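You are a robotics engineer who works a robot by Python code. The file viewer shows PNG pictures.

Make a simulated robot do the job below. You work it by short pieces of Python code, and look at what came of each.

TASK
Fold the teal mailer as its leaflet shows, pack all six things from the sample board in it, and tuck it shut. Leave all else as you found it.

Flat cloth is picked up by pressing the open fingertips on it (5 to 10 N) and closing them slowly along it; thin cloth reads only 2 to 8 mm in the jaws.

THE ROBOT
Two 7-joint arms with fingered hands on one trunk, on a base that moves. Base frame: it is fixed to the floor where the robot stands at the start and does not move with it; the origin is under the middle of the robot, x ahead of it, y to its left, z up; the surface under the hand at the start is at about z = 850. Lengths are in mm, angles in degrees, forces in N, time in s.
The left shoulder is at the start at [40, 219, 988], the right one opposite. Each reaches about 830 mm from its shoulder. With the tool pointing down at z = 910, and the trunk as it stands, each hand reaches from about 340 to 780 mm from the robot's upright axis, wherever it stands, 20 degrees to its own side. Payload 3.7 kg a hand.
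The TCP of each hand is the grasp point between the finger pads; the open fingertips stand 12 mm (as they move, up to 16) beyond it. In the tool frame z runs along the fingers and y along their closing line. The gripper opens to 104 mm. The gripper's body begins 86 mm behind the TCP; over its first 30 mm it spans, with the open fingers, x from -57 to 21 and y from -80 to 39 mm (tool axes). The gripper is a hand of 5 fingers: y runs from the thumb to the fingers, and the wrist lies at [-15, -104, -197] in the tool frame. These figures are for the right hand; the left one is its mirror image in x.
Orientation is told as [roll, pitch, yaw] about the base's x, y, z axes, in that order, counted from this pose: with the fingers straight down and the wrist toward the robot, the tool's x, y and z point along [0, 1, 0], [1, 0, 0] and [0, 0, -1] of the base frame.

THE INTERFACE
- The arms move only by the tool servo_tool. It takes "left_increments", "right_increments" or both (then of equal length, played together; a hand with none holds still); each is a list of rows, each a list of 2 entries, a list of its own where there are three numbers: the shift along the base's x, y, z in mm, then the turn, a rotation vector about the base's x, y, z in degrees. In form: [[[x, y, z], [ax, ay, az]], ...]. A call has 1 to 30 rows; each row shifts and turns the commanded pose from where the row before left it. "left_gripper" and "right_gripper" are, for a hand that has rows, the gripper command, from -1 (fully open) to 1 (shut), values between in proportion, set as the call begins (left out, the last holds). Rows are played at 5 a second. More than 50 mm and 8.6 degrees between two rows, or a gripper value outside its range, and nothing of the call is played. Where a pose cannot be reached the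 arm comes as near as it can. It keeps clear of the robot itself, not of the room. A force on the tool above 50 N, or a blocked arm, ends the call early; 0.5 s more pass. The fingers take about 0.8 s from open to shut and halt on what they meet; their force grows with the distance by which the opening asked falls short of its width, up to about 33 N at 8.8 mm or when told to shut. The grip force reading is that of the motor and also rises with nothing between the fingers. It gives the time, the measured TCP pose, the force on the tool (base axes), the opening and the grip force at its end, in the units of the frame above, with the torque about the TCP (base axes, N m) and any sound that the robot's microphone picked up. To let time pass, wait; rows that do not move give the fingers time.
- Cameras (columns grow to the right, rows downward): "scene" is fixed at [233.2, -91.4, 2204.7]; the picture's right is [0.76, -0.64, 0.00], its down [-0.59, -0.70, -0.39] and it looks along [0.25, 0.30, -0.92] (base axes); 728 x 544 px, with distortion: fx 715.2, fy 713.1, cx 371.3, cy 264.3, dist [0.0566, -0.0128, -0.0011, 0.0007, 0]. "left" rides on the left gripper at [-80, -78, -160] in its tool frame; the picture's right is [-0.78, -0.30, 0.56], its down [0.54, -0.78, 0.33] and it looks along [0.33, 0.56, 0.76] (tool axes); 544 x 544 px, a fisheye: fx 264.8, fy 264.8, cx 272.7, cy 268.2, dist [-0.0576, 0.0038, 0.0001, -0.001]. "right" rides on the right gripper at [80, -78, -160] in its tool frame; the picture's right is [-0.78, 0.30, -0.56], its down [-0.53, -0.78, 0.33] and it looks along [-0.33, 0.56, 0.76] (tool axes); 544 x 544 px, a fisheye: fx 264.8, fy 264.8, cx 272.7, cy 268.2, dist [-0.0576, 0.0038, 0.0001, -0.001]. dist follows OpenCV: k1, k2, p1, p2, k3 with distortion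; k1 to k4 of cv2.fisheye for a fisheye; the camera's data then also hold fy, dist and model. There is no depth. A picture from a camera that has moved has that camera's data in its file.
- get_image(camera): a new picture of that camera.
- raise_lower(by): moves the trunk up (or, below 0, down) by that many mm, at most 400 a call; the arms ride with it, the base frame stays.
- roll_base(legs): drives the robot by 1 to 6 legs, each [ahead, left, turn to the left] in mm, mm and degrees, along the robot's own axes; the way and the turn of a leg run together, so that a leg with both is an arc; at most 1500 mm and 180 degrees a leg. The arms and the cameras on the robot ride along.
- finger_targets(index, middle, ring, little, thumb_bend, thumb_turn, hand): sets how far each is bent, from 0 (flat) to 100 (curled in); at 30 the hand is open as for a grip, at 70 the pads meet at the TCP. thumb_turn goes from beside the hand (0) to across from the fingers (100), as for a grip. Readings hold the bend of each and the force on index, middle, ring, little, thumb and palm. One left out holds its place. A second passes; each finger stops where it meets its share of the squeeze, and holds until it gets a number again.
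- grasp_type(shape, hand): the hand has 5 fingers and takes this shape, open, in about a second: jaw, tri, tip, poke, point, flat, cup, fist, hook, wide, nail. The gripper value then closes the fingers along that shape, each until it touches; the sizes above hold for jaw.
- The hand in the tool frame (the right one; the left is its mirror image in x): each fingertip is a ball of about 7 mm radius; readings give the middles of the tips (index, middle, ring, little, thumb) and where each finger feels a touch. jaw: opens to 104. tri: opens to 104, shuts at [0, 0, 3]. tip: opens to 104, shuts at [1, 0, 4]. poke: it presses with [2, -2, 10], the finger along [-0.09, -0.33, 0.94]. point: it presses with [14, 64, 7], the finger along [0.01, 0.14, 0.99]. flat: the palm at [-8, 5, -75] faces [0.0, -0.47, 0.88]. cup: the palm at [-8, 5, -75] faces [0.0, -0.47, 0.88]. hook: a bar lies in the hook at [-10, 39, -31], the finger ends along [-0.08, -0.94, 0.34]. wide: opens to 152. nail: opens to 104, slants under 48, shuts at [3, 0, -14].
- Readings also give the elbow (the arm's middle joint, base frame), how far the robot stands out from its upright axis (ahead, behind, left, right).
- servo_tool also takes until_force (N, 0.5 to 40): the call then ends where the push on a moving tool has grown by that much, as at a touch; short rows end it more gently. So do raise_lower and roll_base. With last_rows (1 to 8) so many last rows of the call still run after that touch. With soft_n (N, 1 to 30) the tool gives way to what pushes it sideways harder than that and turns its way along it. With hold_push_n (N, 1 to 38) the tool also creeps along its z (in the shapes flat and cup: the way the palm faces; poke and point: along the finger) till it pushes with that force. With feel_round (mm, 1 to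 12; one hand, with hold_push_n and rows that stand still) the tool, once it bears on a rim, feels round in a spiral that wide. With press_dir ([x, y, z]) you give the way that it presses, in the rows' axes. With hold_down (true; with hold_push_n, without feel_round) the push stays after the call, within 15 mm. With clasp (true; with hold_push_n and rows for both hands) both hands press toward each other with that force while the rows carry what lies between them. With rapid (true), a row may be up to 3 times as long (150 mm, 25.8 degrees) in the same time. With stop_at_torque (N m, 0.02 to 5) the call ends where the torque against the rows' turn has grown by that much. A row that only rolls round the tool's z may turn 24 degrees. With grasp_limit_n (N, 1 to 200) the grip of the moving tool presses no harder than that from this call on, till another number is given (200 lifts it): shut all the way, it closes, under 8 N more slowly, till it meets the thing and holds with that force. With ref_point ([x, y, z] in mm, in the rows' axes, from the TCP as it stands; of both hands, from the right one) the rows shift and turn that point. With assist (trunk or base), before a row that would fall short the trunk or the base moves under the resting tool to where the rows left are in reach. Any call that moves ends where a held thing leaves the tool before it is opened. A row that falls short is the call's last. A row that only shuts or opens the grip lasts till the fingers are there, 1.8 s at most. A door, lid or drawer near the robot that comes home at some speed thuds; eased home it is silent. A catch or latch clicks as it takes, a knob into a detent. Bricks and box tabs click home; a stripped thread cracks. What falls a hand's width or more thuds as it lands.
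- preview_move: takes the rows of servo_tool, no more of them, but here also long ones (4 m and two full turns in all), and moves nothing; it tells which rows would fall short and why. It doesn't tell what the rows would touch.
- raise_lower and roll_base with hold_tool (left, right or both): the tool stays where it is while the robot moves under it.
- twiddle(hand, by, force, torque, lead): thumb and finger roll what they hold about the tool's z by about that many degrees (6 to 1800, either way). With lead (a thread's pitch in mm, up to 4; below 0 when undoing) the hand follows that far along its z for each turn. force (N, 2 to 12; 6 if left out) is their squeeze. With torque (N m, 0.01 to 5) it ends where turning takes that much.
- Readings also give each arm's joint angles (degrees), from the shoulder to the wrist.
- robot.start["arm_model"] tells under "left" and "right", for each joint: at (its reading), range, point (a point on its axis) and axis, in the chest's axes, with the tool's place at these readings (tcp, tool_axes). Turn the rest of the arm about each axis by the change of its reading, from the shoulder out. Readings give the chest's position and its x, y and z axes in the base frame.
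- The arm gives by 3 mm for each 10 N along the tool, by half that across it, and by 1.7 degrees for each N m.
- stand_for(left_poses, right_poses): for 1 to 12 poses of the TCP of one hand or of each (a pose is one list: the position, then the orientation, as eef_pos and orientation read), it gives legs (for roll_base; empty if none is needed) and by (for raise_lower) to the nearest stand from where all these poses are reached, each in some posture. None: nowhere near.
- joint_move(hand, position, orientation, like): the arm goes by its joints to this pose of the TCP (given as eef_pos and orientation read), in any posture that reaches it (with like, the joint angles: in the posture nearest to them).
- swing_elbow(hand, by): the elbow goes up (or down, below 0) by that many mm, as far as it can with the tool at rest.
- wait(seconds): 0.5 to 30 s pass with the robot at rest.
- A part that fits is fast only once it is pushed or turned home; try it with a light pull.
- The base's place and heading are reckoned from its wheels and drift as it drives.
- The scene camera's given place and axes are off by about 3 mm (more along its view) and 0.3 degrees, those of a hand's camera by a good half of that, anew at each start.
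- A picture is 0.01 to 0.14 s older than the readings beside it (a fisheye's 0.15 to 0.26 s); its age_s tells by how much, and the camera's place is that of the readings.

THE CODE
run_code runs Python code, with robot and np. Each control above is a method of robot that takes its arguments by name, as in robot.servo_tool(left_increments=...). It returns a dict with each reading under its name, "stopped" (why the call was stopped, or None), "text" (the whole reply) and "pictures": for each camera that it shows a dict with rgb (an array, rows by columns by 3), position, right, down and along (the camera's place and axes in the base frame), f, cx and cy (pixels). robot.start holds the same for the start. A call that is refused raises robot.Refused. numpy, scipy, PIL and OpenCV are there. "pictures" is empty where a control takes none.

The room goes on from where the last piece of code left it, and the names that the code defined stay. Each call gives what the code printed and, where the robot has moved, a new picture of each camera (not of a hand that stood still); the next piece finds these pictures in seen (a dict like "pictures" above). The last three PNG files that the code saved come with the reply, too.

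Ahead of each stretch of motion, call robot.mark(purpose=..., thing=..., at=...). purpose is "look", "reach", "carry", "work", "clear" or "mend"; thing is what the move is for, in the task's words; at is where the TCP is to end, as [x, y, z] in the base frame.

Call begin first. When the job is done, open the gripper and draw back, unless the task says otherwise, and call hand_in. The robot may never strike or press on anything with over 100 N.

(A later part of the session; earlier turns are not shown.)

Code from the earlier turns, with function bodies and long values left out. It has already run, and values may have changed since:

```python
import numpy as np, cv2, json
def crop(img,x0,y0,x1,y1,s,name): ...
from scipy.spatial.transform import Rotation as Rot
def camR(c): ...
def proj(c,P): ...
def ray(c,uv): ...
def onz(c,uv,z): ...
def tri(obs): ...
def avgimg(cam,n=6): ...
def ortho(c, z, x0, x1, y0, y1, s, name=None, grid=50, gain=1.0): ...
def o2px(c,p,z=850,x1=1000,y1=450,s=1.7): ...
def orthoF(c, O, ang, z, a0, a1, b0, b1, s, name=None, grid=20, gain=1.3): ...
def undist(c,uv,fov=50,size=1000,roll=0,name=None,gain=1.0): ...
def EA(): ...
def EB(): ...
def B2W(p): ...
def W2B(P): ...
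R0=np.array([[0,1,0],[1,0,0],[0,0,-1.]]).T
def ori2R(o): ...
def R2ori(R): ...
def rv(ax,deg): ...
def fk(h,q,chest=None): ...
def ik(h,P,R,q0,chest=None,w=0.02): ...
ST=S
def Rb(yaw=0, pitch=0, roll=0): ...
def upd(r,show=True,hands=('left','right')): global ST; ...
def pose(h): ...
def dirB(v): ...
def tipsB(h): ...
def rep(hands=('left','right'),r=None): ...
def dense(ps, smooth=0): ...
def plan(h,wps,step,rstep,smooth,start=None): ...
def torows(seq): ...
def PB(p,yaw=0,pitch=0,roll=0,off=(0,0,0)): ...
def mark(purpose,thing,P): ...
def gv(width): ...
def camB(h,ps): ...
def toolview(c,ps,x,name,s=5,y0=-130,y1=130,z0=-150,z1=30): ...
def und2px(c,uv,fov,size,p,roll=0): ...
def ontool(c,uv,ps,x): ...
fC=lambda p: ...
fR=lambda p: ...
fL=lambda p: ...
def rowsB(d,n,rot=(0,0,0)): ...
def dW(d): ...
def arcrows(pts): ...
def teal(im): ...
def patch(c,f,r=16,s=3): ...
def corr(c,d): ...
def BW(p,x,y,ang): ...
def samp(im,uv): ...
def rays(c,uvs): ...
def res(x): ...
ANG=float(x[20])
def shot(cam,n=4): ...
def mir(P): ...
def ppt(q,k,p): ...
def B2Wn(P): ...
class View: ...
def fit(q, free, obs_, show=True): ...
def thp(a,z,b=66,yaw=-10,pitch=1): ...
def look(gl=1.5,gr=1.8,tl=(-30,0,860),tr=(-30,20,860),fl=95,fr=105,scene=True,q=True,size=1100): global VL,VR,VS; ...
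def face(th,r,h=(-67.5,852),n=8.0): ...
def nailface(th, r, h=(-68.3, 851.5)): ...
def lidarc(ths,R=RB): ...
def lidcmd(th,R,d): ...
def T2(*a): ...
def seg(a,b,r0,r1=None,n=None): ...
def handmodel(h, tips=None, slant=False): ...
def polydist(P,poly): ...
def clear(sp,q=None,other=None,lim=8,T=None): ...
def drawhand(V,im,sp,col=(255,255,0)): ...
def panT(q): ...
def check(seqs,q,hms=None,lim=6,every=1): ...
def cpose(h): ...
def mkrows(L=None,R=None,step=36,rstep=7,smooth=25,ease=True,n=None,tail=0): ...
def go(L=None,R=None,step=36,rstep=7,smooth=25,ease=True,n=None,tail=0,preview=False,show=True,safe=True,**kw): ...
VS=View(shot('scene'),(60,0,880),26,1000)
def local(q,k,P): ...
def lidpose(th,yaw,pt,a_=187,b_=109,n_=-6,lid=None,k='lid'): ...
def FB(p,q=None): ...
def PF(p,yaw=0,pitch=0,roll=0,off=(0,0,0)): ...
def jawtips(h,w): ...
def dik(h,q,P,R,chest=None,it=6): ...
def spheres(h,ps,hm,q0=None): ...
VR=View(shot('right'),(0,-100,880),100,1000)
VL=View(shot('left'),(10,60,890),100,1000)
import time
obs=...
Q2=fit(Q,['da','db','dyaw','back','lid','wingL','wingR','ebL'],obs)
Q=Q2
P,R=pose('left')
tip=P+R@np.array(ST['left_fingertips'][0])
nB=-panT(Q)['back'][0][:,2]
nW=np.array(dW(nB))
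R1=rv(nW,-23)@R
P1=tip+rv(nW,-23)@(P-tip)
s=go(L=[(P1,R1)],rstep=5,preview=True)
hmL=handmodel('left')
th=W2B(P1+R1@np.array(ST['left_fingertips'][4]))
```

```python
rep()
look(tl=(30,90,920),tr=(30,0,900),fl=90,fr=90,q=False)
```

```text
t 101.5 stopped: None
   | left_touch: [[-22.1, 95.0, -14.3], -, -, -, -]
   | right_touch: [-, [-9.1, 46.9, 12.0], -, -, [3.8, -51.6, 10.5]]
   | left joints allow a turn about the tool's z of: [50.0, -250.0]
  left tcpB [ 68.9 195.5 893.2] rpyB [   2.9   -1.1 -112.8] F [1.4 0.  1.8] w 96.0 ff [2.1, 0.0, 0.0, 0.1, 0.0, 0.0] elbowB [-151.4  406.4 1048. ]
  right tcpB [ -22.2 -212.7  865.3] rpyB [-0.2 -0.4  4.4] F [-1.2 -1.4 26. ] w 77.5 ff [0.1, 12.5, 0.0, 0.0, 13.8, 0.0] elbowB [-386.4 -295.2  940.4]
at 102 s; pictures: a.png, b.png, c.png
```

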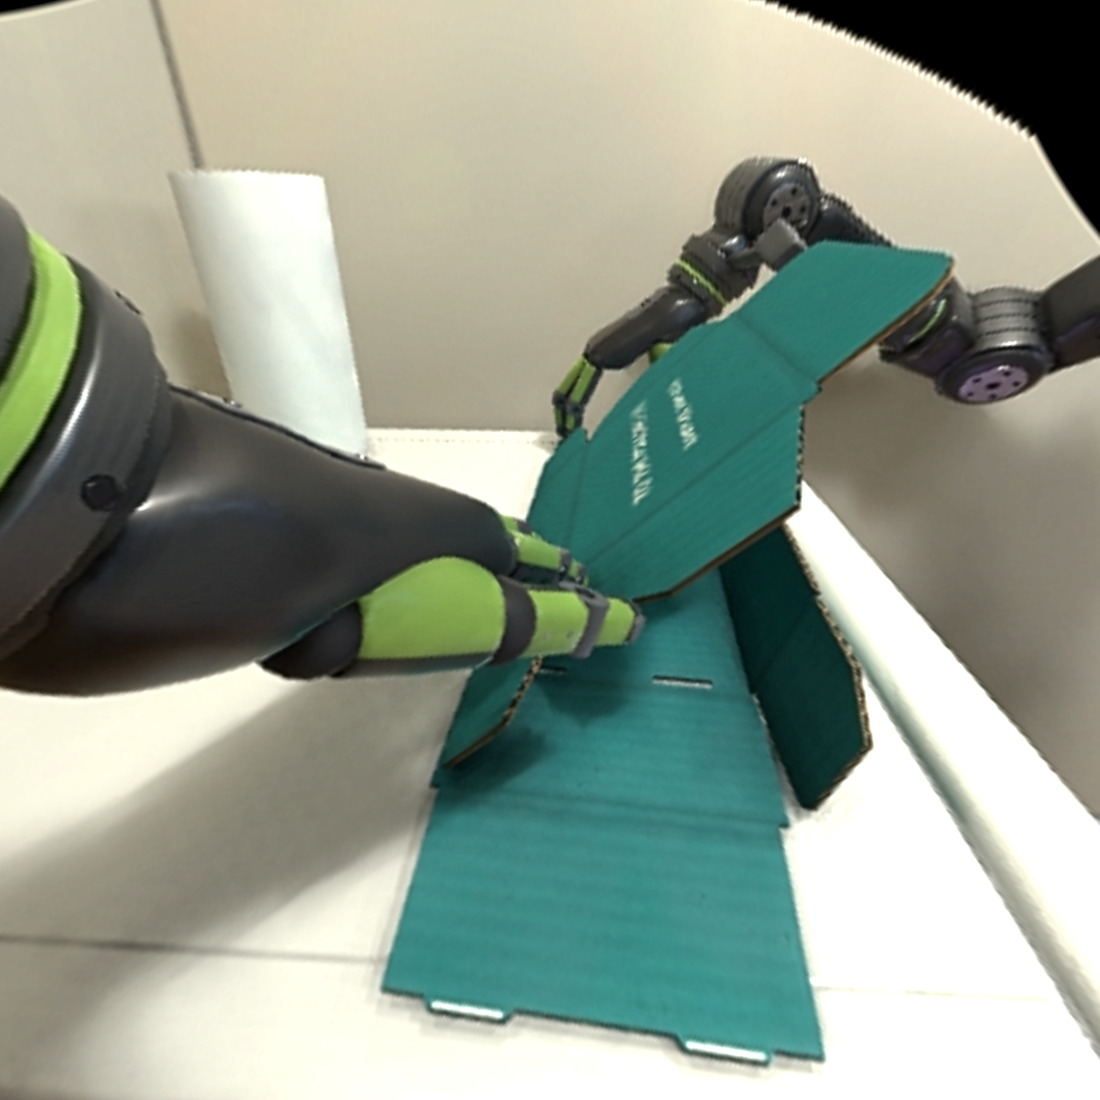

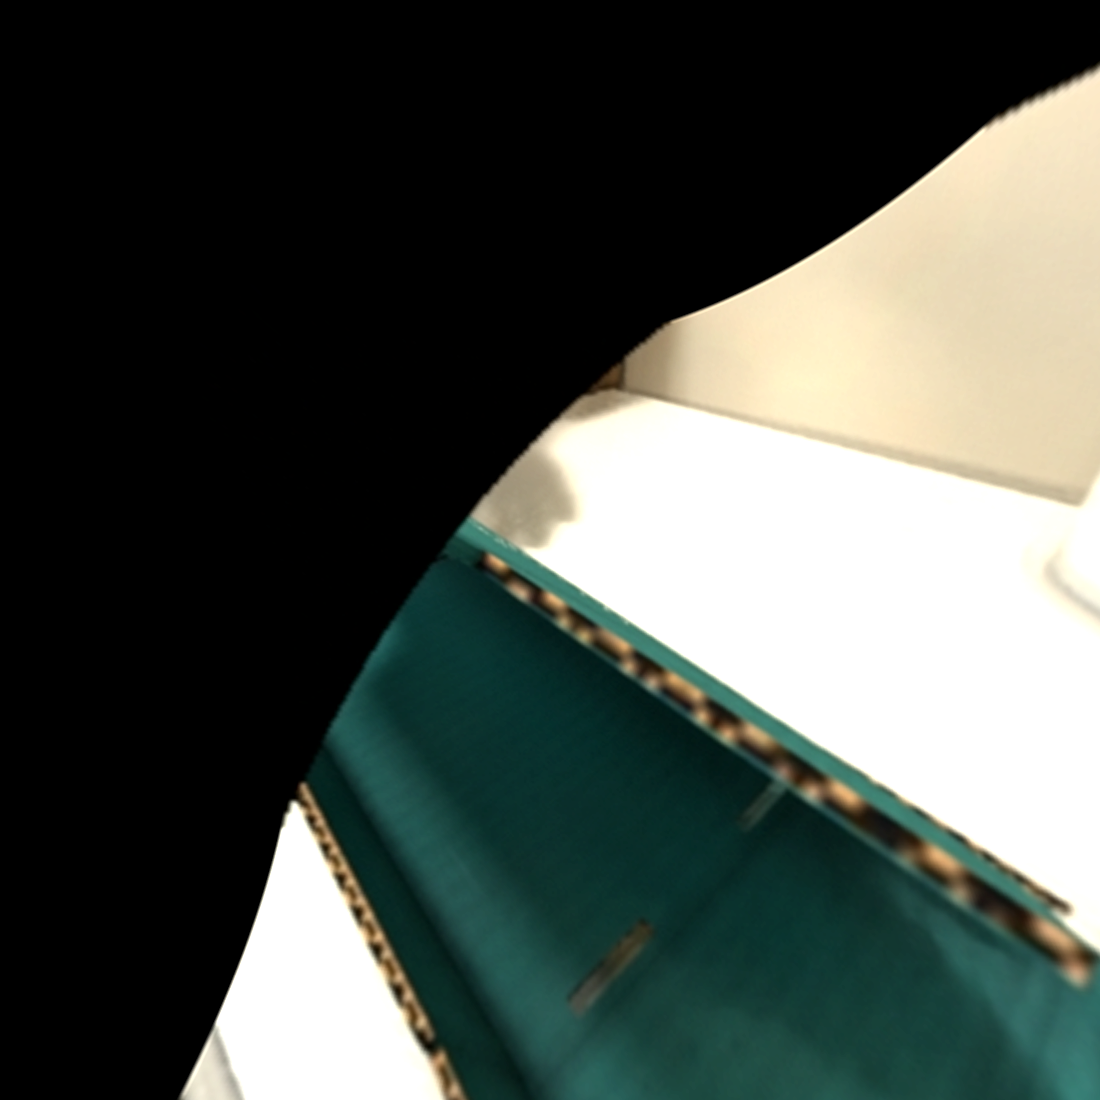

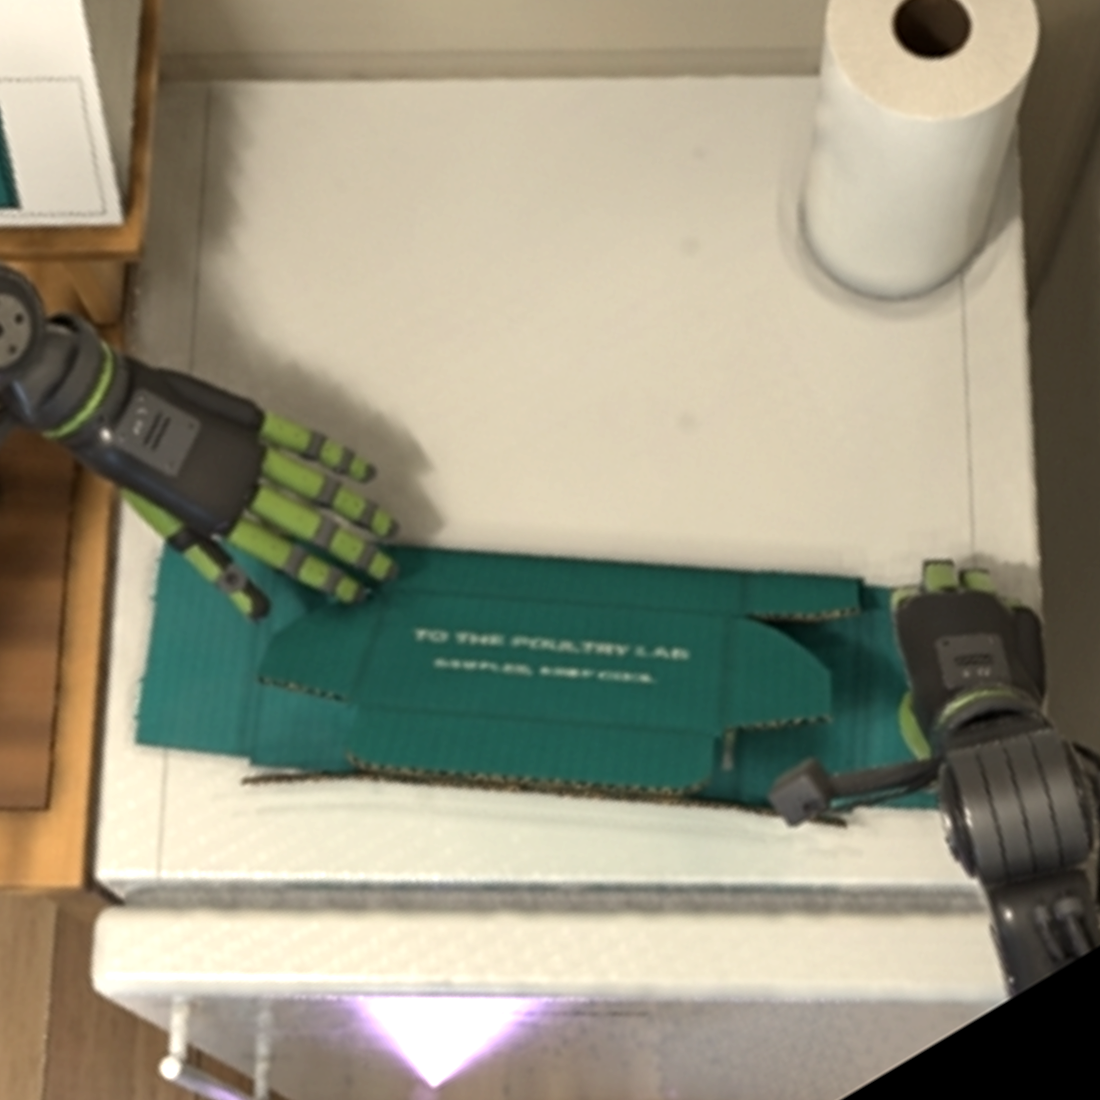

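```python
obs=[(VS,(137,742),'inL',(-63.5,241.5,1.5)),(VS,(252,764),'sideL',(-69,172,1.5)),(VS,(862,578),'ebR',(71.5,-164.5)),(VS,(722,731),'lid',(268.5,-96)),(VS,(350,703),'lid',(268.5,96)),(VS,(830,719),'wingR',(243.5,-152.5)),(VS,(260,681),'wingL',(243.5,152.5)),
(VL,(383,988),'inL',(63.5,241.5,1.5)),(VL,(823,1056),'inL',(-63.5,241.5,1.5)),(VL,(789,824),'sideL',(-69,172,1.5)),(VL,(430,785),'sideL',(69,172,1.5)),(VL,(797,510),'wingL',(243.5,152.5)),(VL,(672,596),'wingL',(195,152.5)),(VL,(803,405),'wingL',(262.5,96)),(VL,(503,724),'ebL',(116,169)),(VL,(449,766),'ebL',(75.5,169)),
(VL,(682,682),'floor',(-36.5,101,1.5)),(VL,(870,747),'efL',(-115,169)),(VL,(815,808),'efL',(-75.5,169)),(VL,(785,525),'front',(-133.3,-104))][:-1]
Q=fit(Q,['da','db','dyaw','back','lid','wingL','wingR','ebL','efL'],obs)
VL.img('a.png',Q)
for i,nm in enumerate(['index','middle','ring','little','thumb']):
    t=tipsB('left')[i]; print(nm,t,'wing',local(Q,'wingL',t),'lid',local(Q,'lid',t),'back',local(Q,'back',t))
```

```text
{'da': np.float64(-6.0), 'db': np.float64(-3.0), 'dyaw': np.float64(-3.9), 'back': np.float64(126.8), 'lid': np.float64(9.8), 'wingL': np.float64(6.6), 'wingR': np.float64(-1.5), 'ebL': np.float64(2.5), 'efL': np.float64(-9.7)} res [-1.5  1.  -0.5  0.1 -5.7 -2.7 -2.7  1.7 -1.7  2.8 -0.9 -0.6 -3.2  1.8 -1.5  1.2 -0.7 -1.1 -2.6  0.7 -1.1 -0.9  0.7 -1.9 -2.1 -0.9 -3.4  0.3 -0.5  0.3  2.1
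  2.2 -1.5 -0.  -0.7 -1.   0.3  0.6]
index [ 18.8 121.4 911.6] wing [149.6 126.    0.1] lid [149.6 125.8   3.6] back [148.8 125.8   6.3]
middle [ 38.1  94.  915.4] wing [136.9  98.2 -14. ] lid [136.9  99.8 -13.6] back [139.2  99.8 -12.9]
ring [ 60.9  94.5 921.1] wing [124.3  98.  -33.8] lid [124.3 101.9 -33.4] back [130.1 101.9 -34.5]
little [ 88.3 105.7 933.3] wing [113.4 107.8 -62.2] lid [113.4 114.9 -60.5] back [124.  114.9 -63. ]
thumb [  6.4 161.1 939.6] wing [179.9 163.3 -14.2] lid [179.9 164.5  -6.3] back [180.3 164.5   1.7]
at 102 s; pictures: a.png
```

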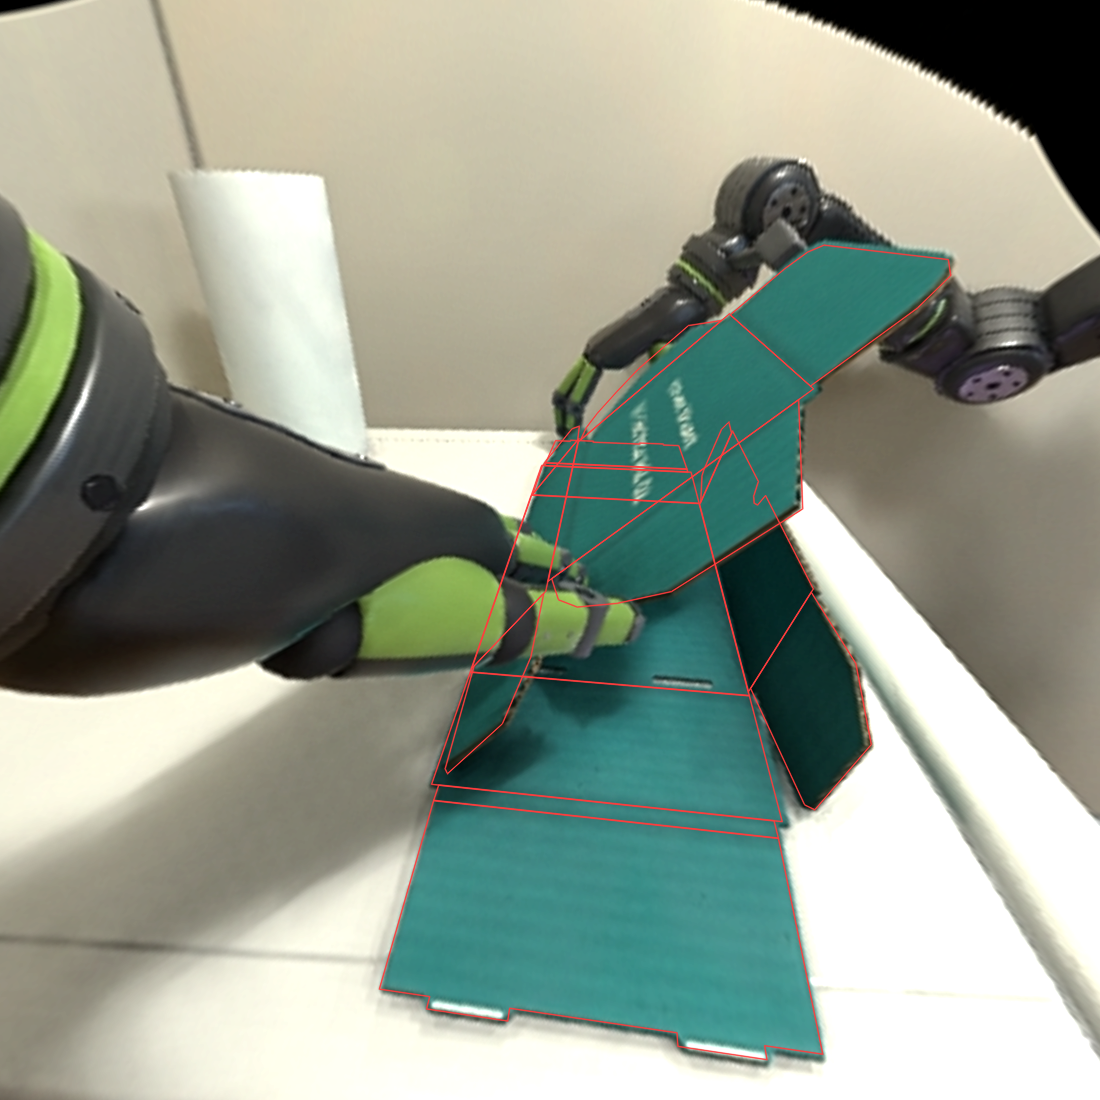

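```python
m0=tipsB('left')[1]
pts=[m0]
for th,aa,nn in [(127,137,-8.5),(131,136,-7),(135,135,-6),(139,134,-5),(143,133,-4),(147,133,-3),(151,133,-3)]:
    pts.append(ppt({**Q,'back':th},'back',(aa,99,nn)))
pts=np.array(pts); print(pts-m0)
mark('work','back wall of the mailer',pose('left')[0]+np.array(dW(pts[-1]-m0)))
r=upd(robot.servo_tool(left_increments=arcrows(pts)+[[[0,0,0],[0,0,0]]],until_force=5),hands=('left','right'))
print(ST['left_fingertips'])
time.sleep(0.3)
look(tl=(30,90,920),tr=(30,0,900),fl=90,fr=90,q=False)
```

```text
[[  0.    0.    0. ]
 [ -2.5  -0.6  -4.5]
 [ -7.   -0.3  -8.8]
 [-10.8  -0.1 -13. ]
 [-14.1   0.2 -17.5]
 [-17.    0.4 -22.2]
 [-20.4   0.6 -26.5]
 [-22.8   0.8 -30.3]]
t 104.0 stopped: stopped in row 5 (left hand): the force on the tool changed by as much as was asked; the commanded pose now lies on the row's line, as far along as the tool got
   | left_touch: [[-15.8, 98.9, -22.4], -, -, -, -]
   | right_touch: [-, [-8.8, 47.2, 11.7], -, -, [4.5, -51.8, 11.0]]
   | left joints allow a turn about the tool's z of: [90.0, -240.0]
   | stopped in row 5 (left hand): the force on the tool changed by as much as was asked; the commanded pose now lies on the row's line, as far along as the tool got
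  left tcpB [ 58.  195.4 879.8] rpyB [   3.    -1.9 -112.6] F [2.2 0.8 3.2] w 0.0 ff [3.9, 0.0, 0.0, 0.1, 0.0, 0.0] elbowB [-158.8  419.2 1043.1]
  right tcpB [ -21.9 -212.8  865.2] rpyB [-0.3 -0.7  4.3] F [-0.1 -1.8 25.9] w 76.4 ff [0.0, 12.4, 0.0, 0.1, 13.9, 0.0] elbowB [-386.6 -296.5  939.2]
[[-12.7, 97.5, -25.0], [10.9, 106.6, -19.1], [33.1, 96.7, -24.4], [54.6, 76.0, -35.9], [-41.9, 56.9, -47.5]]
at 104 s; pictures: scene, left, a.png, b.png, c.png
```

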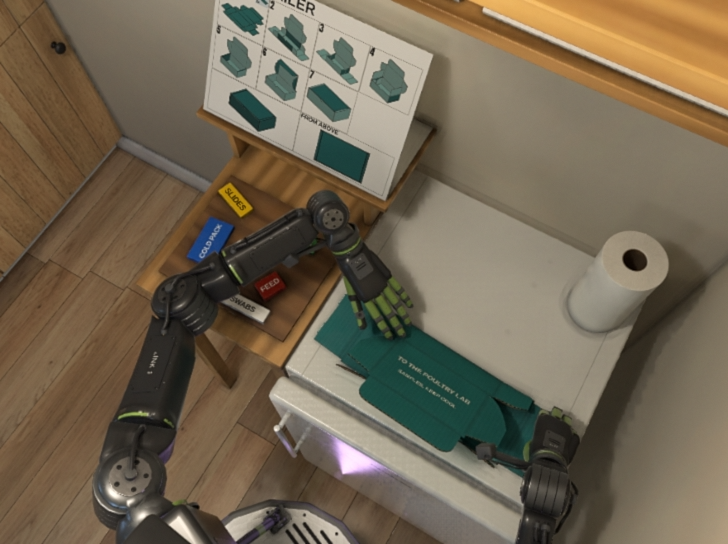

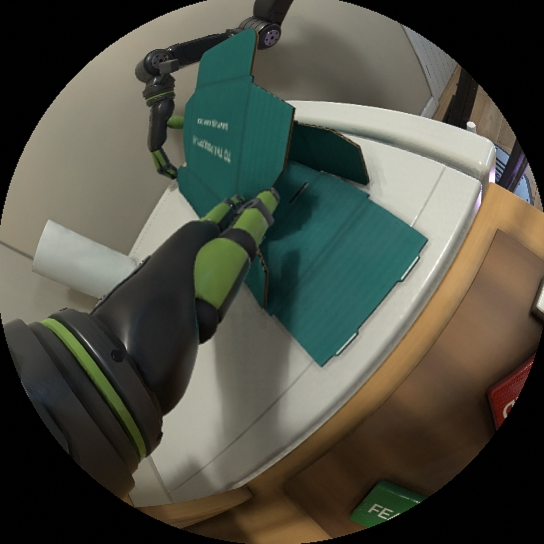

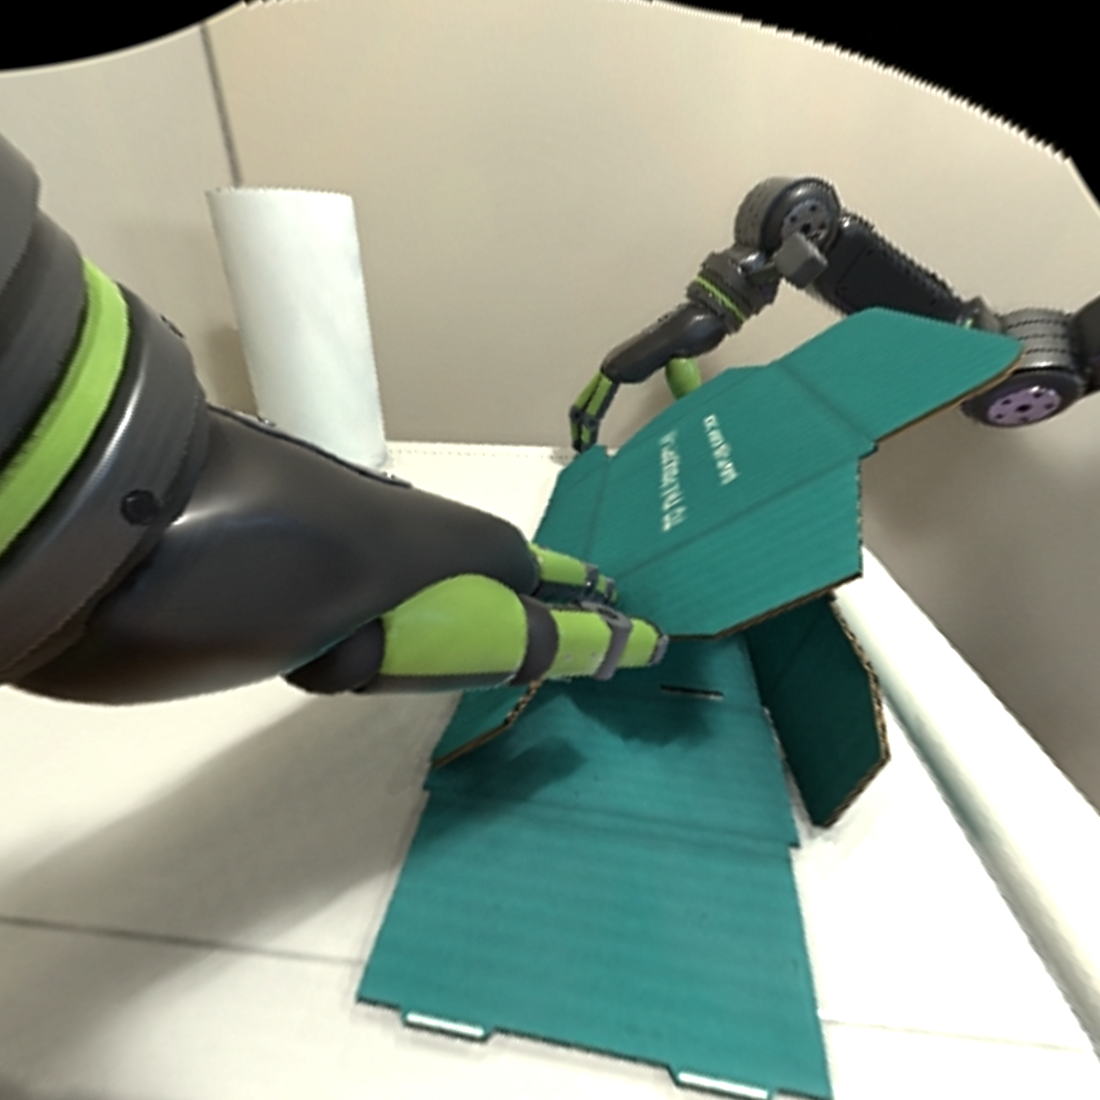

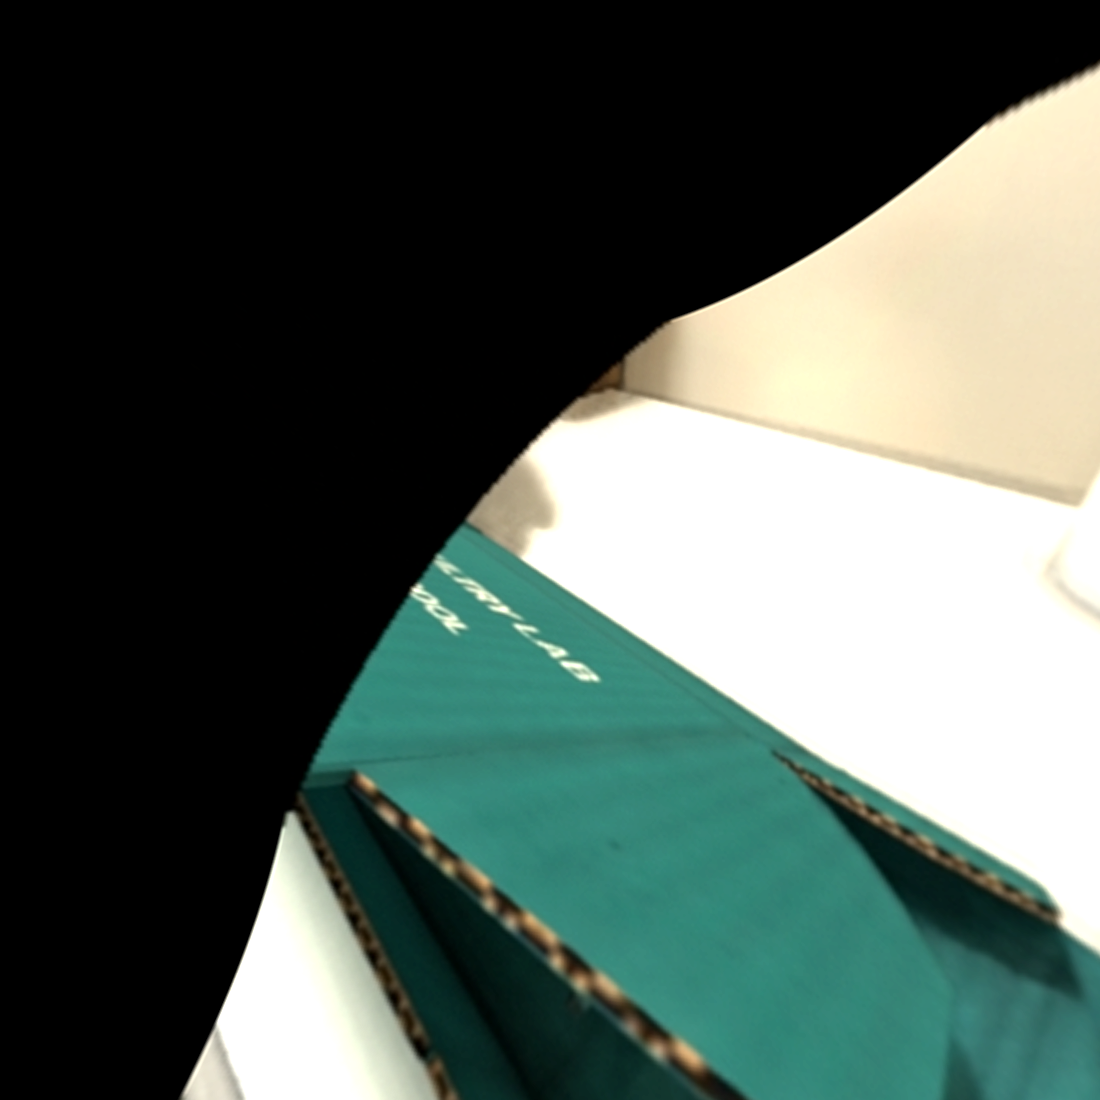

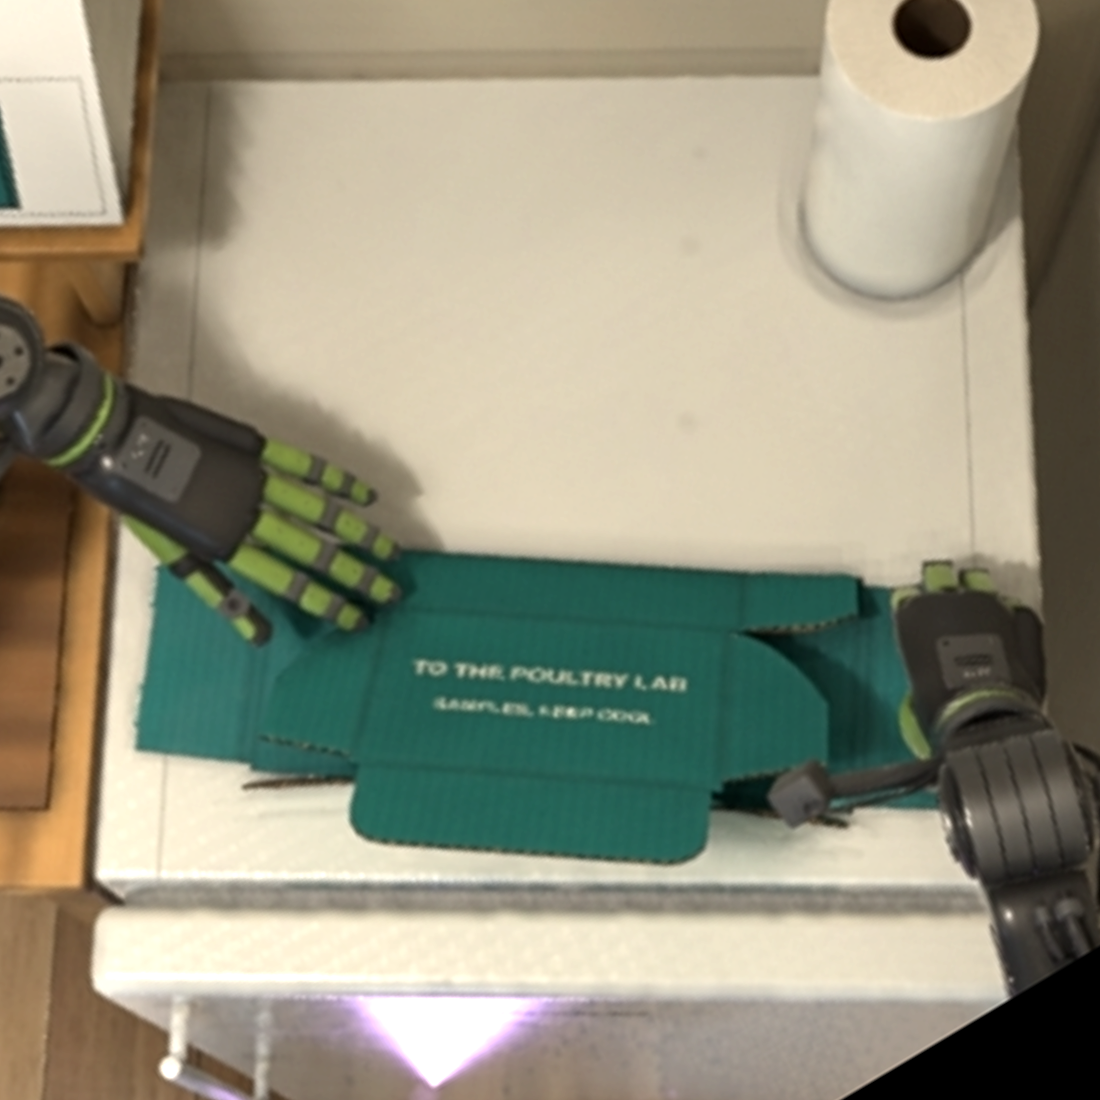

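```python
obs=[(VS,(135,748),'inL',(-63.5,241.5,1.5)),(VS,(252,768),'sideL',(-69,172,1.5)),(VS,(722,782),'lid',(268.5,-96)),(VS,(350,763),'lid',(268.5,96)),(VS,(260,738),'wingL',(243.5,152.5)),(VS,(742,630),'back',(133.5,-96)),(VS,(383,608),'back',(133.5,96)),
(VL,(357,997),'inL',(63.5,241.5,1.5)),(VL,(831,1098),'inL',(-63.5,241.5,1.5)),(VL,(799,845),'sideL',(-69,172,1.5)),(VL,(424,788),'sideL',(69,172,1.5)),(VL,(860,574),'wingL',(243.5,152.5)),(VL,(716,636),'wingL',(195,152.5)),(VL,(860,462),'wingL',(262.5,96)),(VL,(503,727),'ebL',(116,169)),(VL,(438,765),'ebL',(75.5,169)),
(VL,(692,692),'floor',(-36.5,101,1.5)),(VL,(887,757),'efL',(-115,169)),(VL,(827,826),'efL',(-75.5,169))]
Q=fit(Q,['da','db','dyaw','back','lid','wingL','ebL','efL'],obs)
VL.img('a.png',Q); VR.img('b.png',Q); VS.img('c.png',Q)
for i,nm in enumerate(['index','middle','ring','little','thumb']):
    t=tipsB('left')[i]; print(nm,t,'wing',local(Q,'wingL',t),'lid',local(Q,'lid',t),'back',local(Q,'back',t))
```

```text
{'da': np.float64(-8.1), 'db': np.float64(-2.5), 'dyaw': np.float64(-3.5), 'back': np.float64(136.4), 'lid': np.float64(8.9), 'wingL': np.float64(9.7), 'ebL': np.float64(-2.5), 'efL': np.float64(-8.9)} res [-1.2  1.4 -0.9  0.5 -3.7  1.6 -0.6  1.5 -1.6  0.8 -5.2 -3.6  1.1  0.5 -1.4  0.4 -0.3 -2.  -2.7 -0.4 -1.1 -1.1  0.6 -0.9 -0.8 -0.  -2.4  0.3  0.1 -0.1  0.7
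  2.7 -1.   0.5 -0.1 -0.1  0.8  0.7]
index [  7.9 111.6 907.3] wing [150.9 114.3  -5. ] lid [150.9 114.9  -1.8] back [151.  114.9   0.9]
middle [ 26.4  93.9 903. ] wing [132.4  96.7  -9.6] lid [132.4  98.3  -9.3] back [133.8  98.3  -9.4]
ring [ 50.5  94.8 909.1] wing [116.1  95.9 -28.4] lid [116.1 100.7 -28. ] back [120.6 100.7 -30.4]
little [ 77.9 106.2 921. ] wing [101.  104.6 -55.2] lid [101.  113.9 -53. ] back [109.6 113.9 -57.3]
thumb [ -4.2 161.3 926.9] wing [174.5 161.3 -20.6] lid [174.5 163.8  -9.3] back [175.5 163.8  -2.8]
at 104 s; pictures: a.png, b.png, c.png
```

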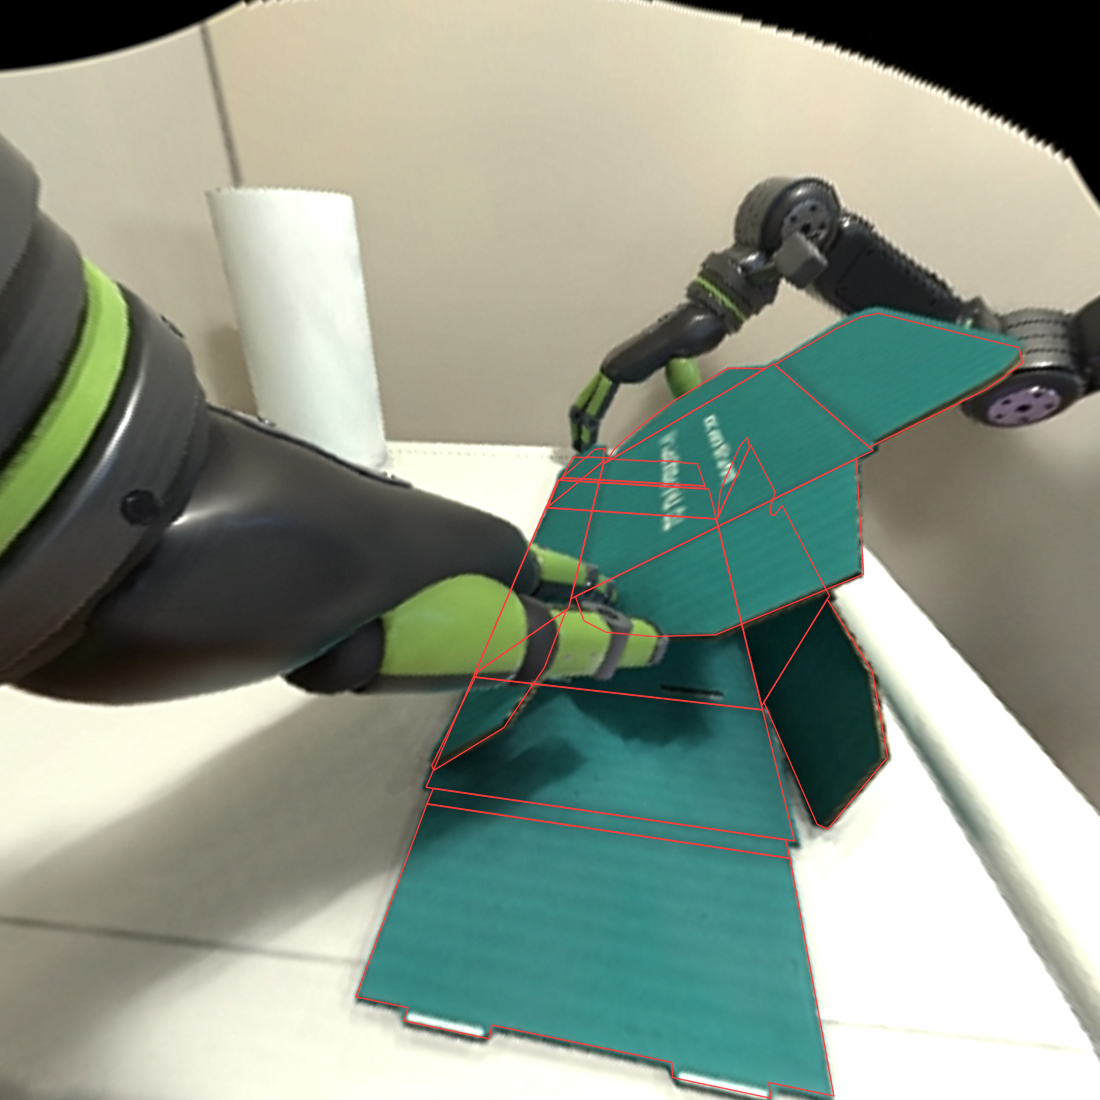

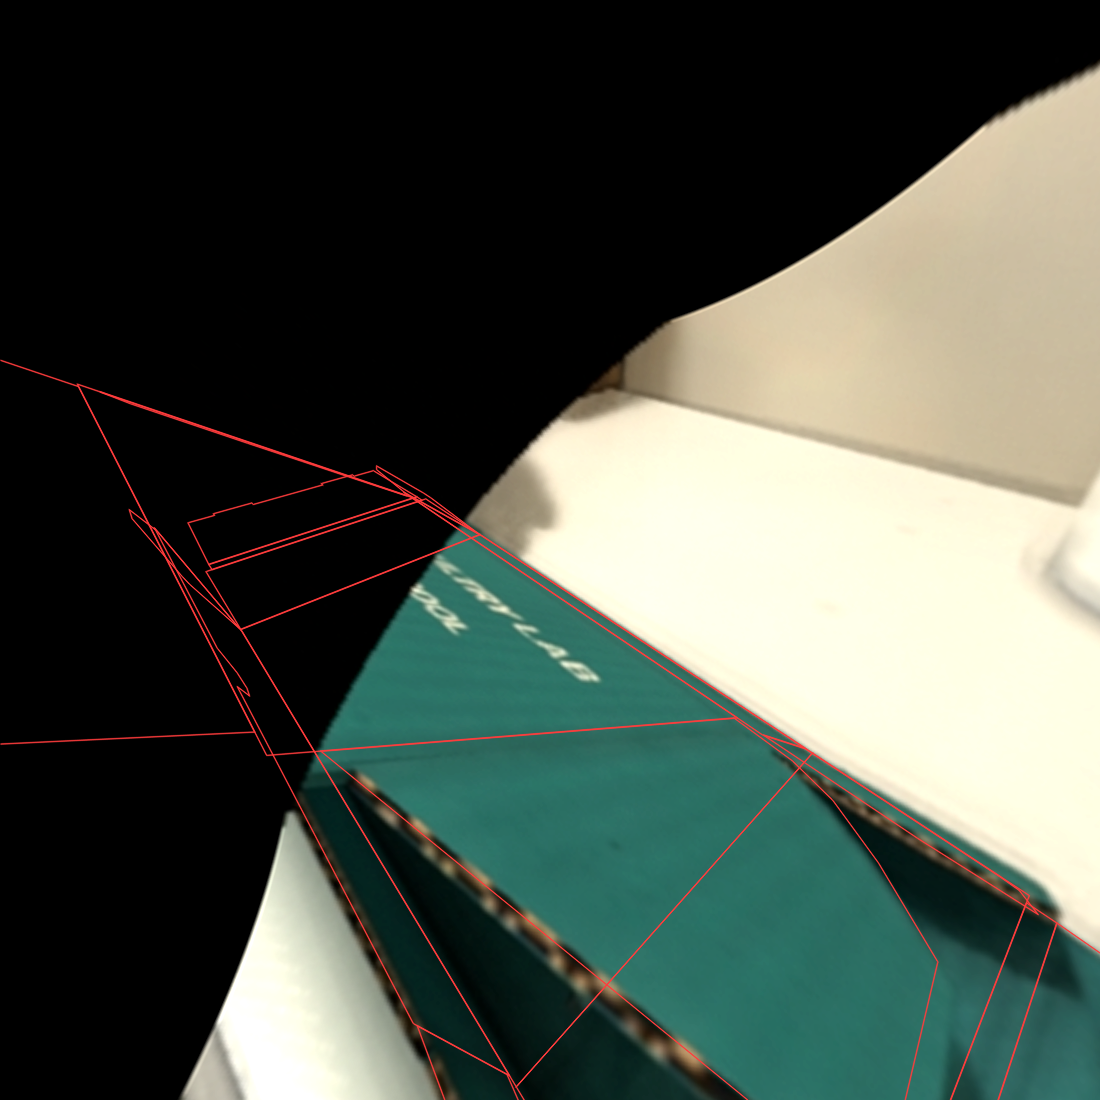

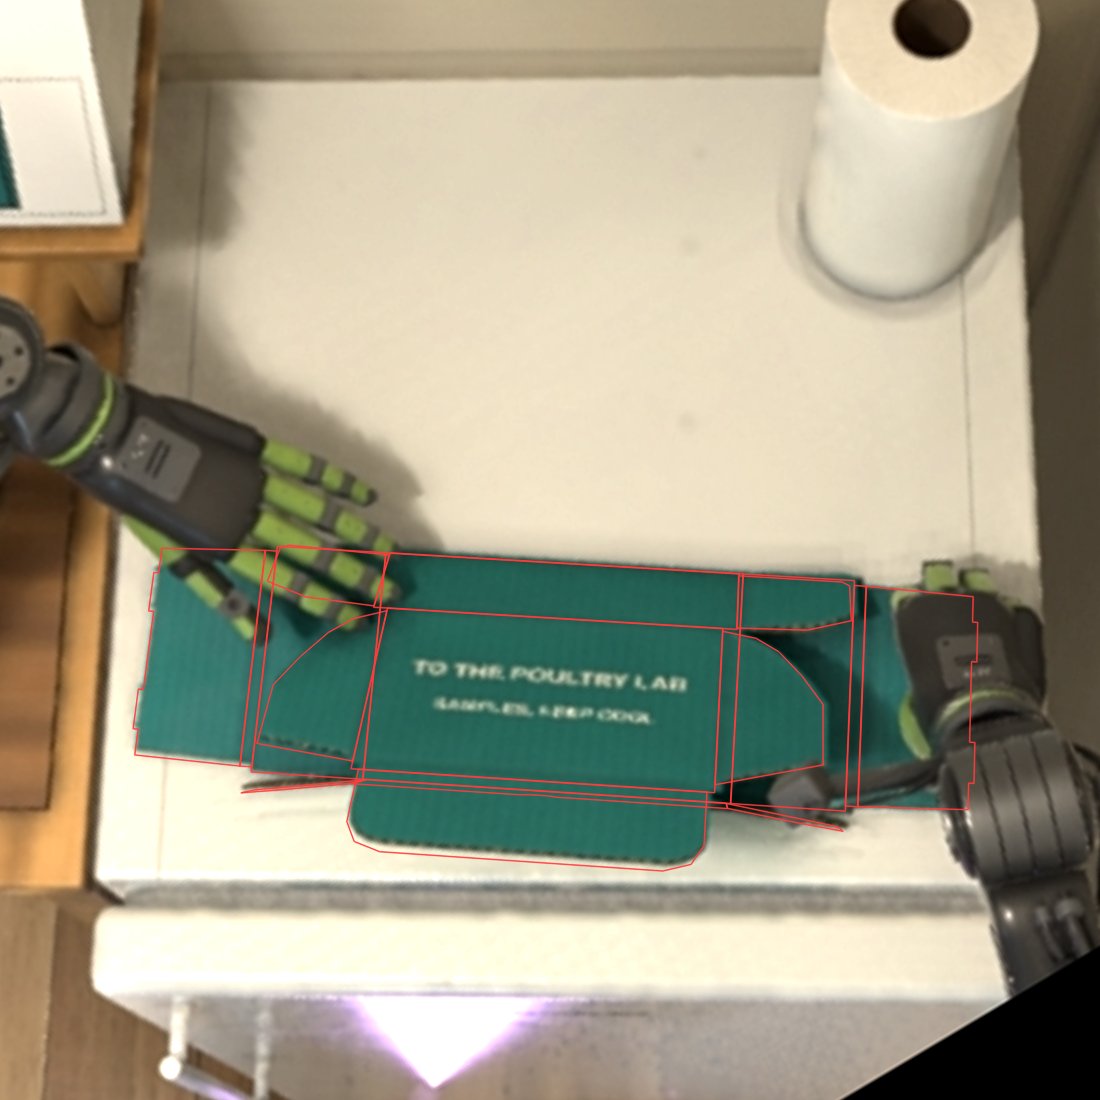

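```python
mark('work','back wall of the mailer',pose('left')[0]+np.array(dW((-6,0,-13))))
r=upd(robot.servo_tool(left_increments=rowsB((-6,0,-13),5)+[[[0,0,0],[0,0,0]]],until_force=13),hands=('left','right'))
print(ST['left_fingertips'])
time.sleep(0.3)
look(tl=(30,90,920),tr=(30,0,900),fl=90,fr=90,q=True)
for i,nm in enumerate(['index','middle']):
    t=tipsB('left')[i]; print(nm,t,'back',local(Q,'back',t))
```

```text
t 105.7 stopped: None
   | left_touch: [[-15.8, 102.6, -24.4], [8.1, 106.9, -15.5], -, -, -]
   | right_touch: [-, [-8.8, 46.8, 11.5], -, -, [3.7, -52.4, 11.0]]
   | left joints allow a turn about the tool's z of: [90.0, -240.0]
  left tcpB [ 51.7 194.5 870.2] rpyB [   3.2   -2.8 -112.6] F [1.9 0.3 8.6] w 0.0 ff [6.7, 1.5, 0.1, 0.1, 0.1, 0.0] elbowB [-162.3  426.8 1036.2]
  right tcpB [ -22.1 -212.7  865.4] rpyB [-0.2 -0.8  4.3] F [ 0.3 -2.  25.8] w 77.1 ff [0.0, 13.1, 0.1, 0.0, 12.8, 0.0] elbowB [-386.6 -296.5  939.2]
[[-12.5, 96.9, -26.4], [10.9, 106.6, -19.1], [33.1, 96.7, -24.4], [54.6, 76.0, -35.9], [-41.2, 55.6, -47.3]]
index [  2.1 111.7 900.6] back [150.5 114.6   9.8]
middle [ 20.2  93.3 895.1] back [132.8  97.4   0.6]
at 106 s; pictures: scene, left, a.png, b.png, c.png
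```

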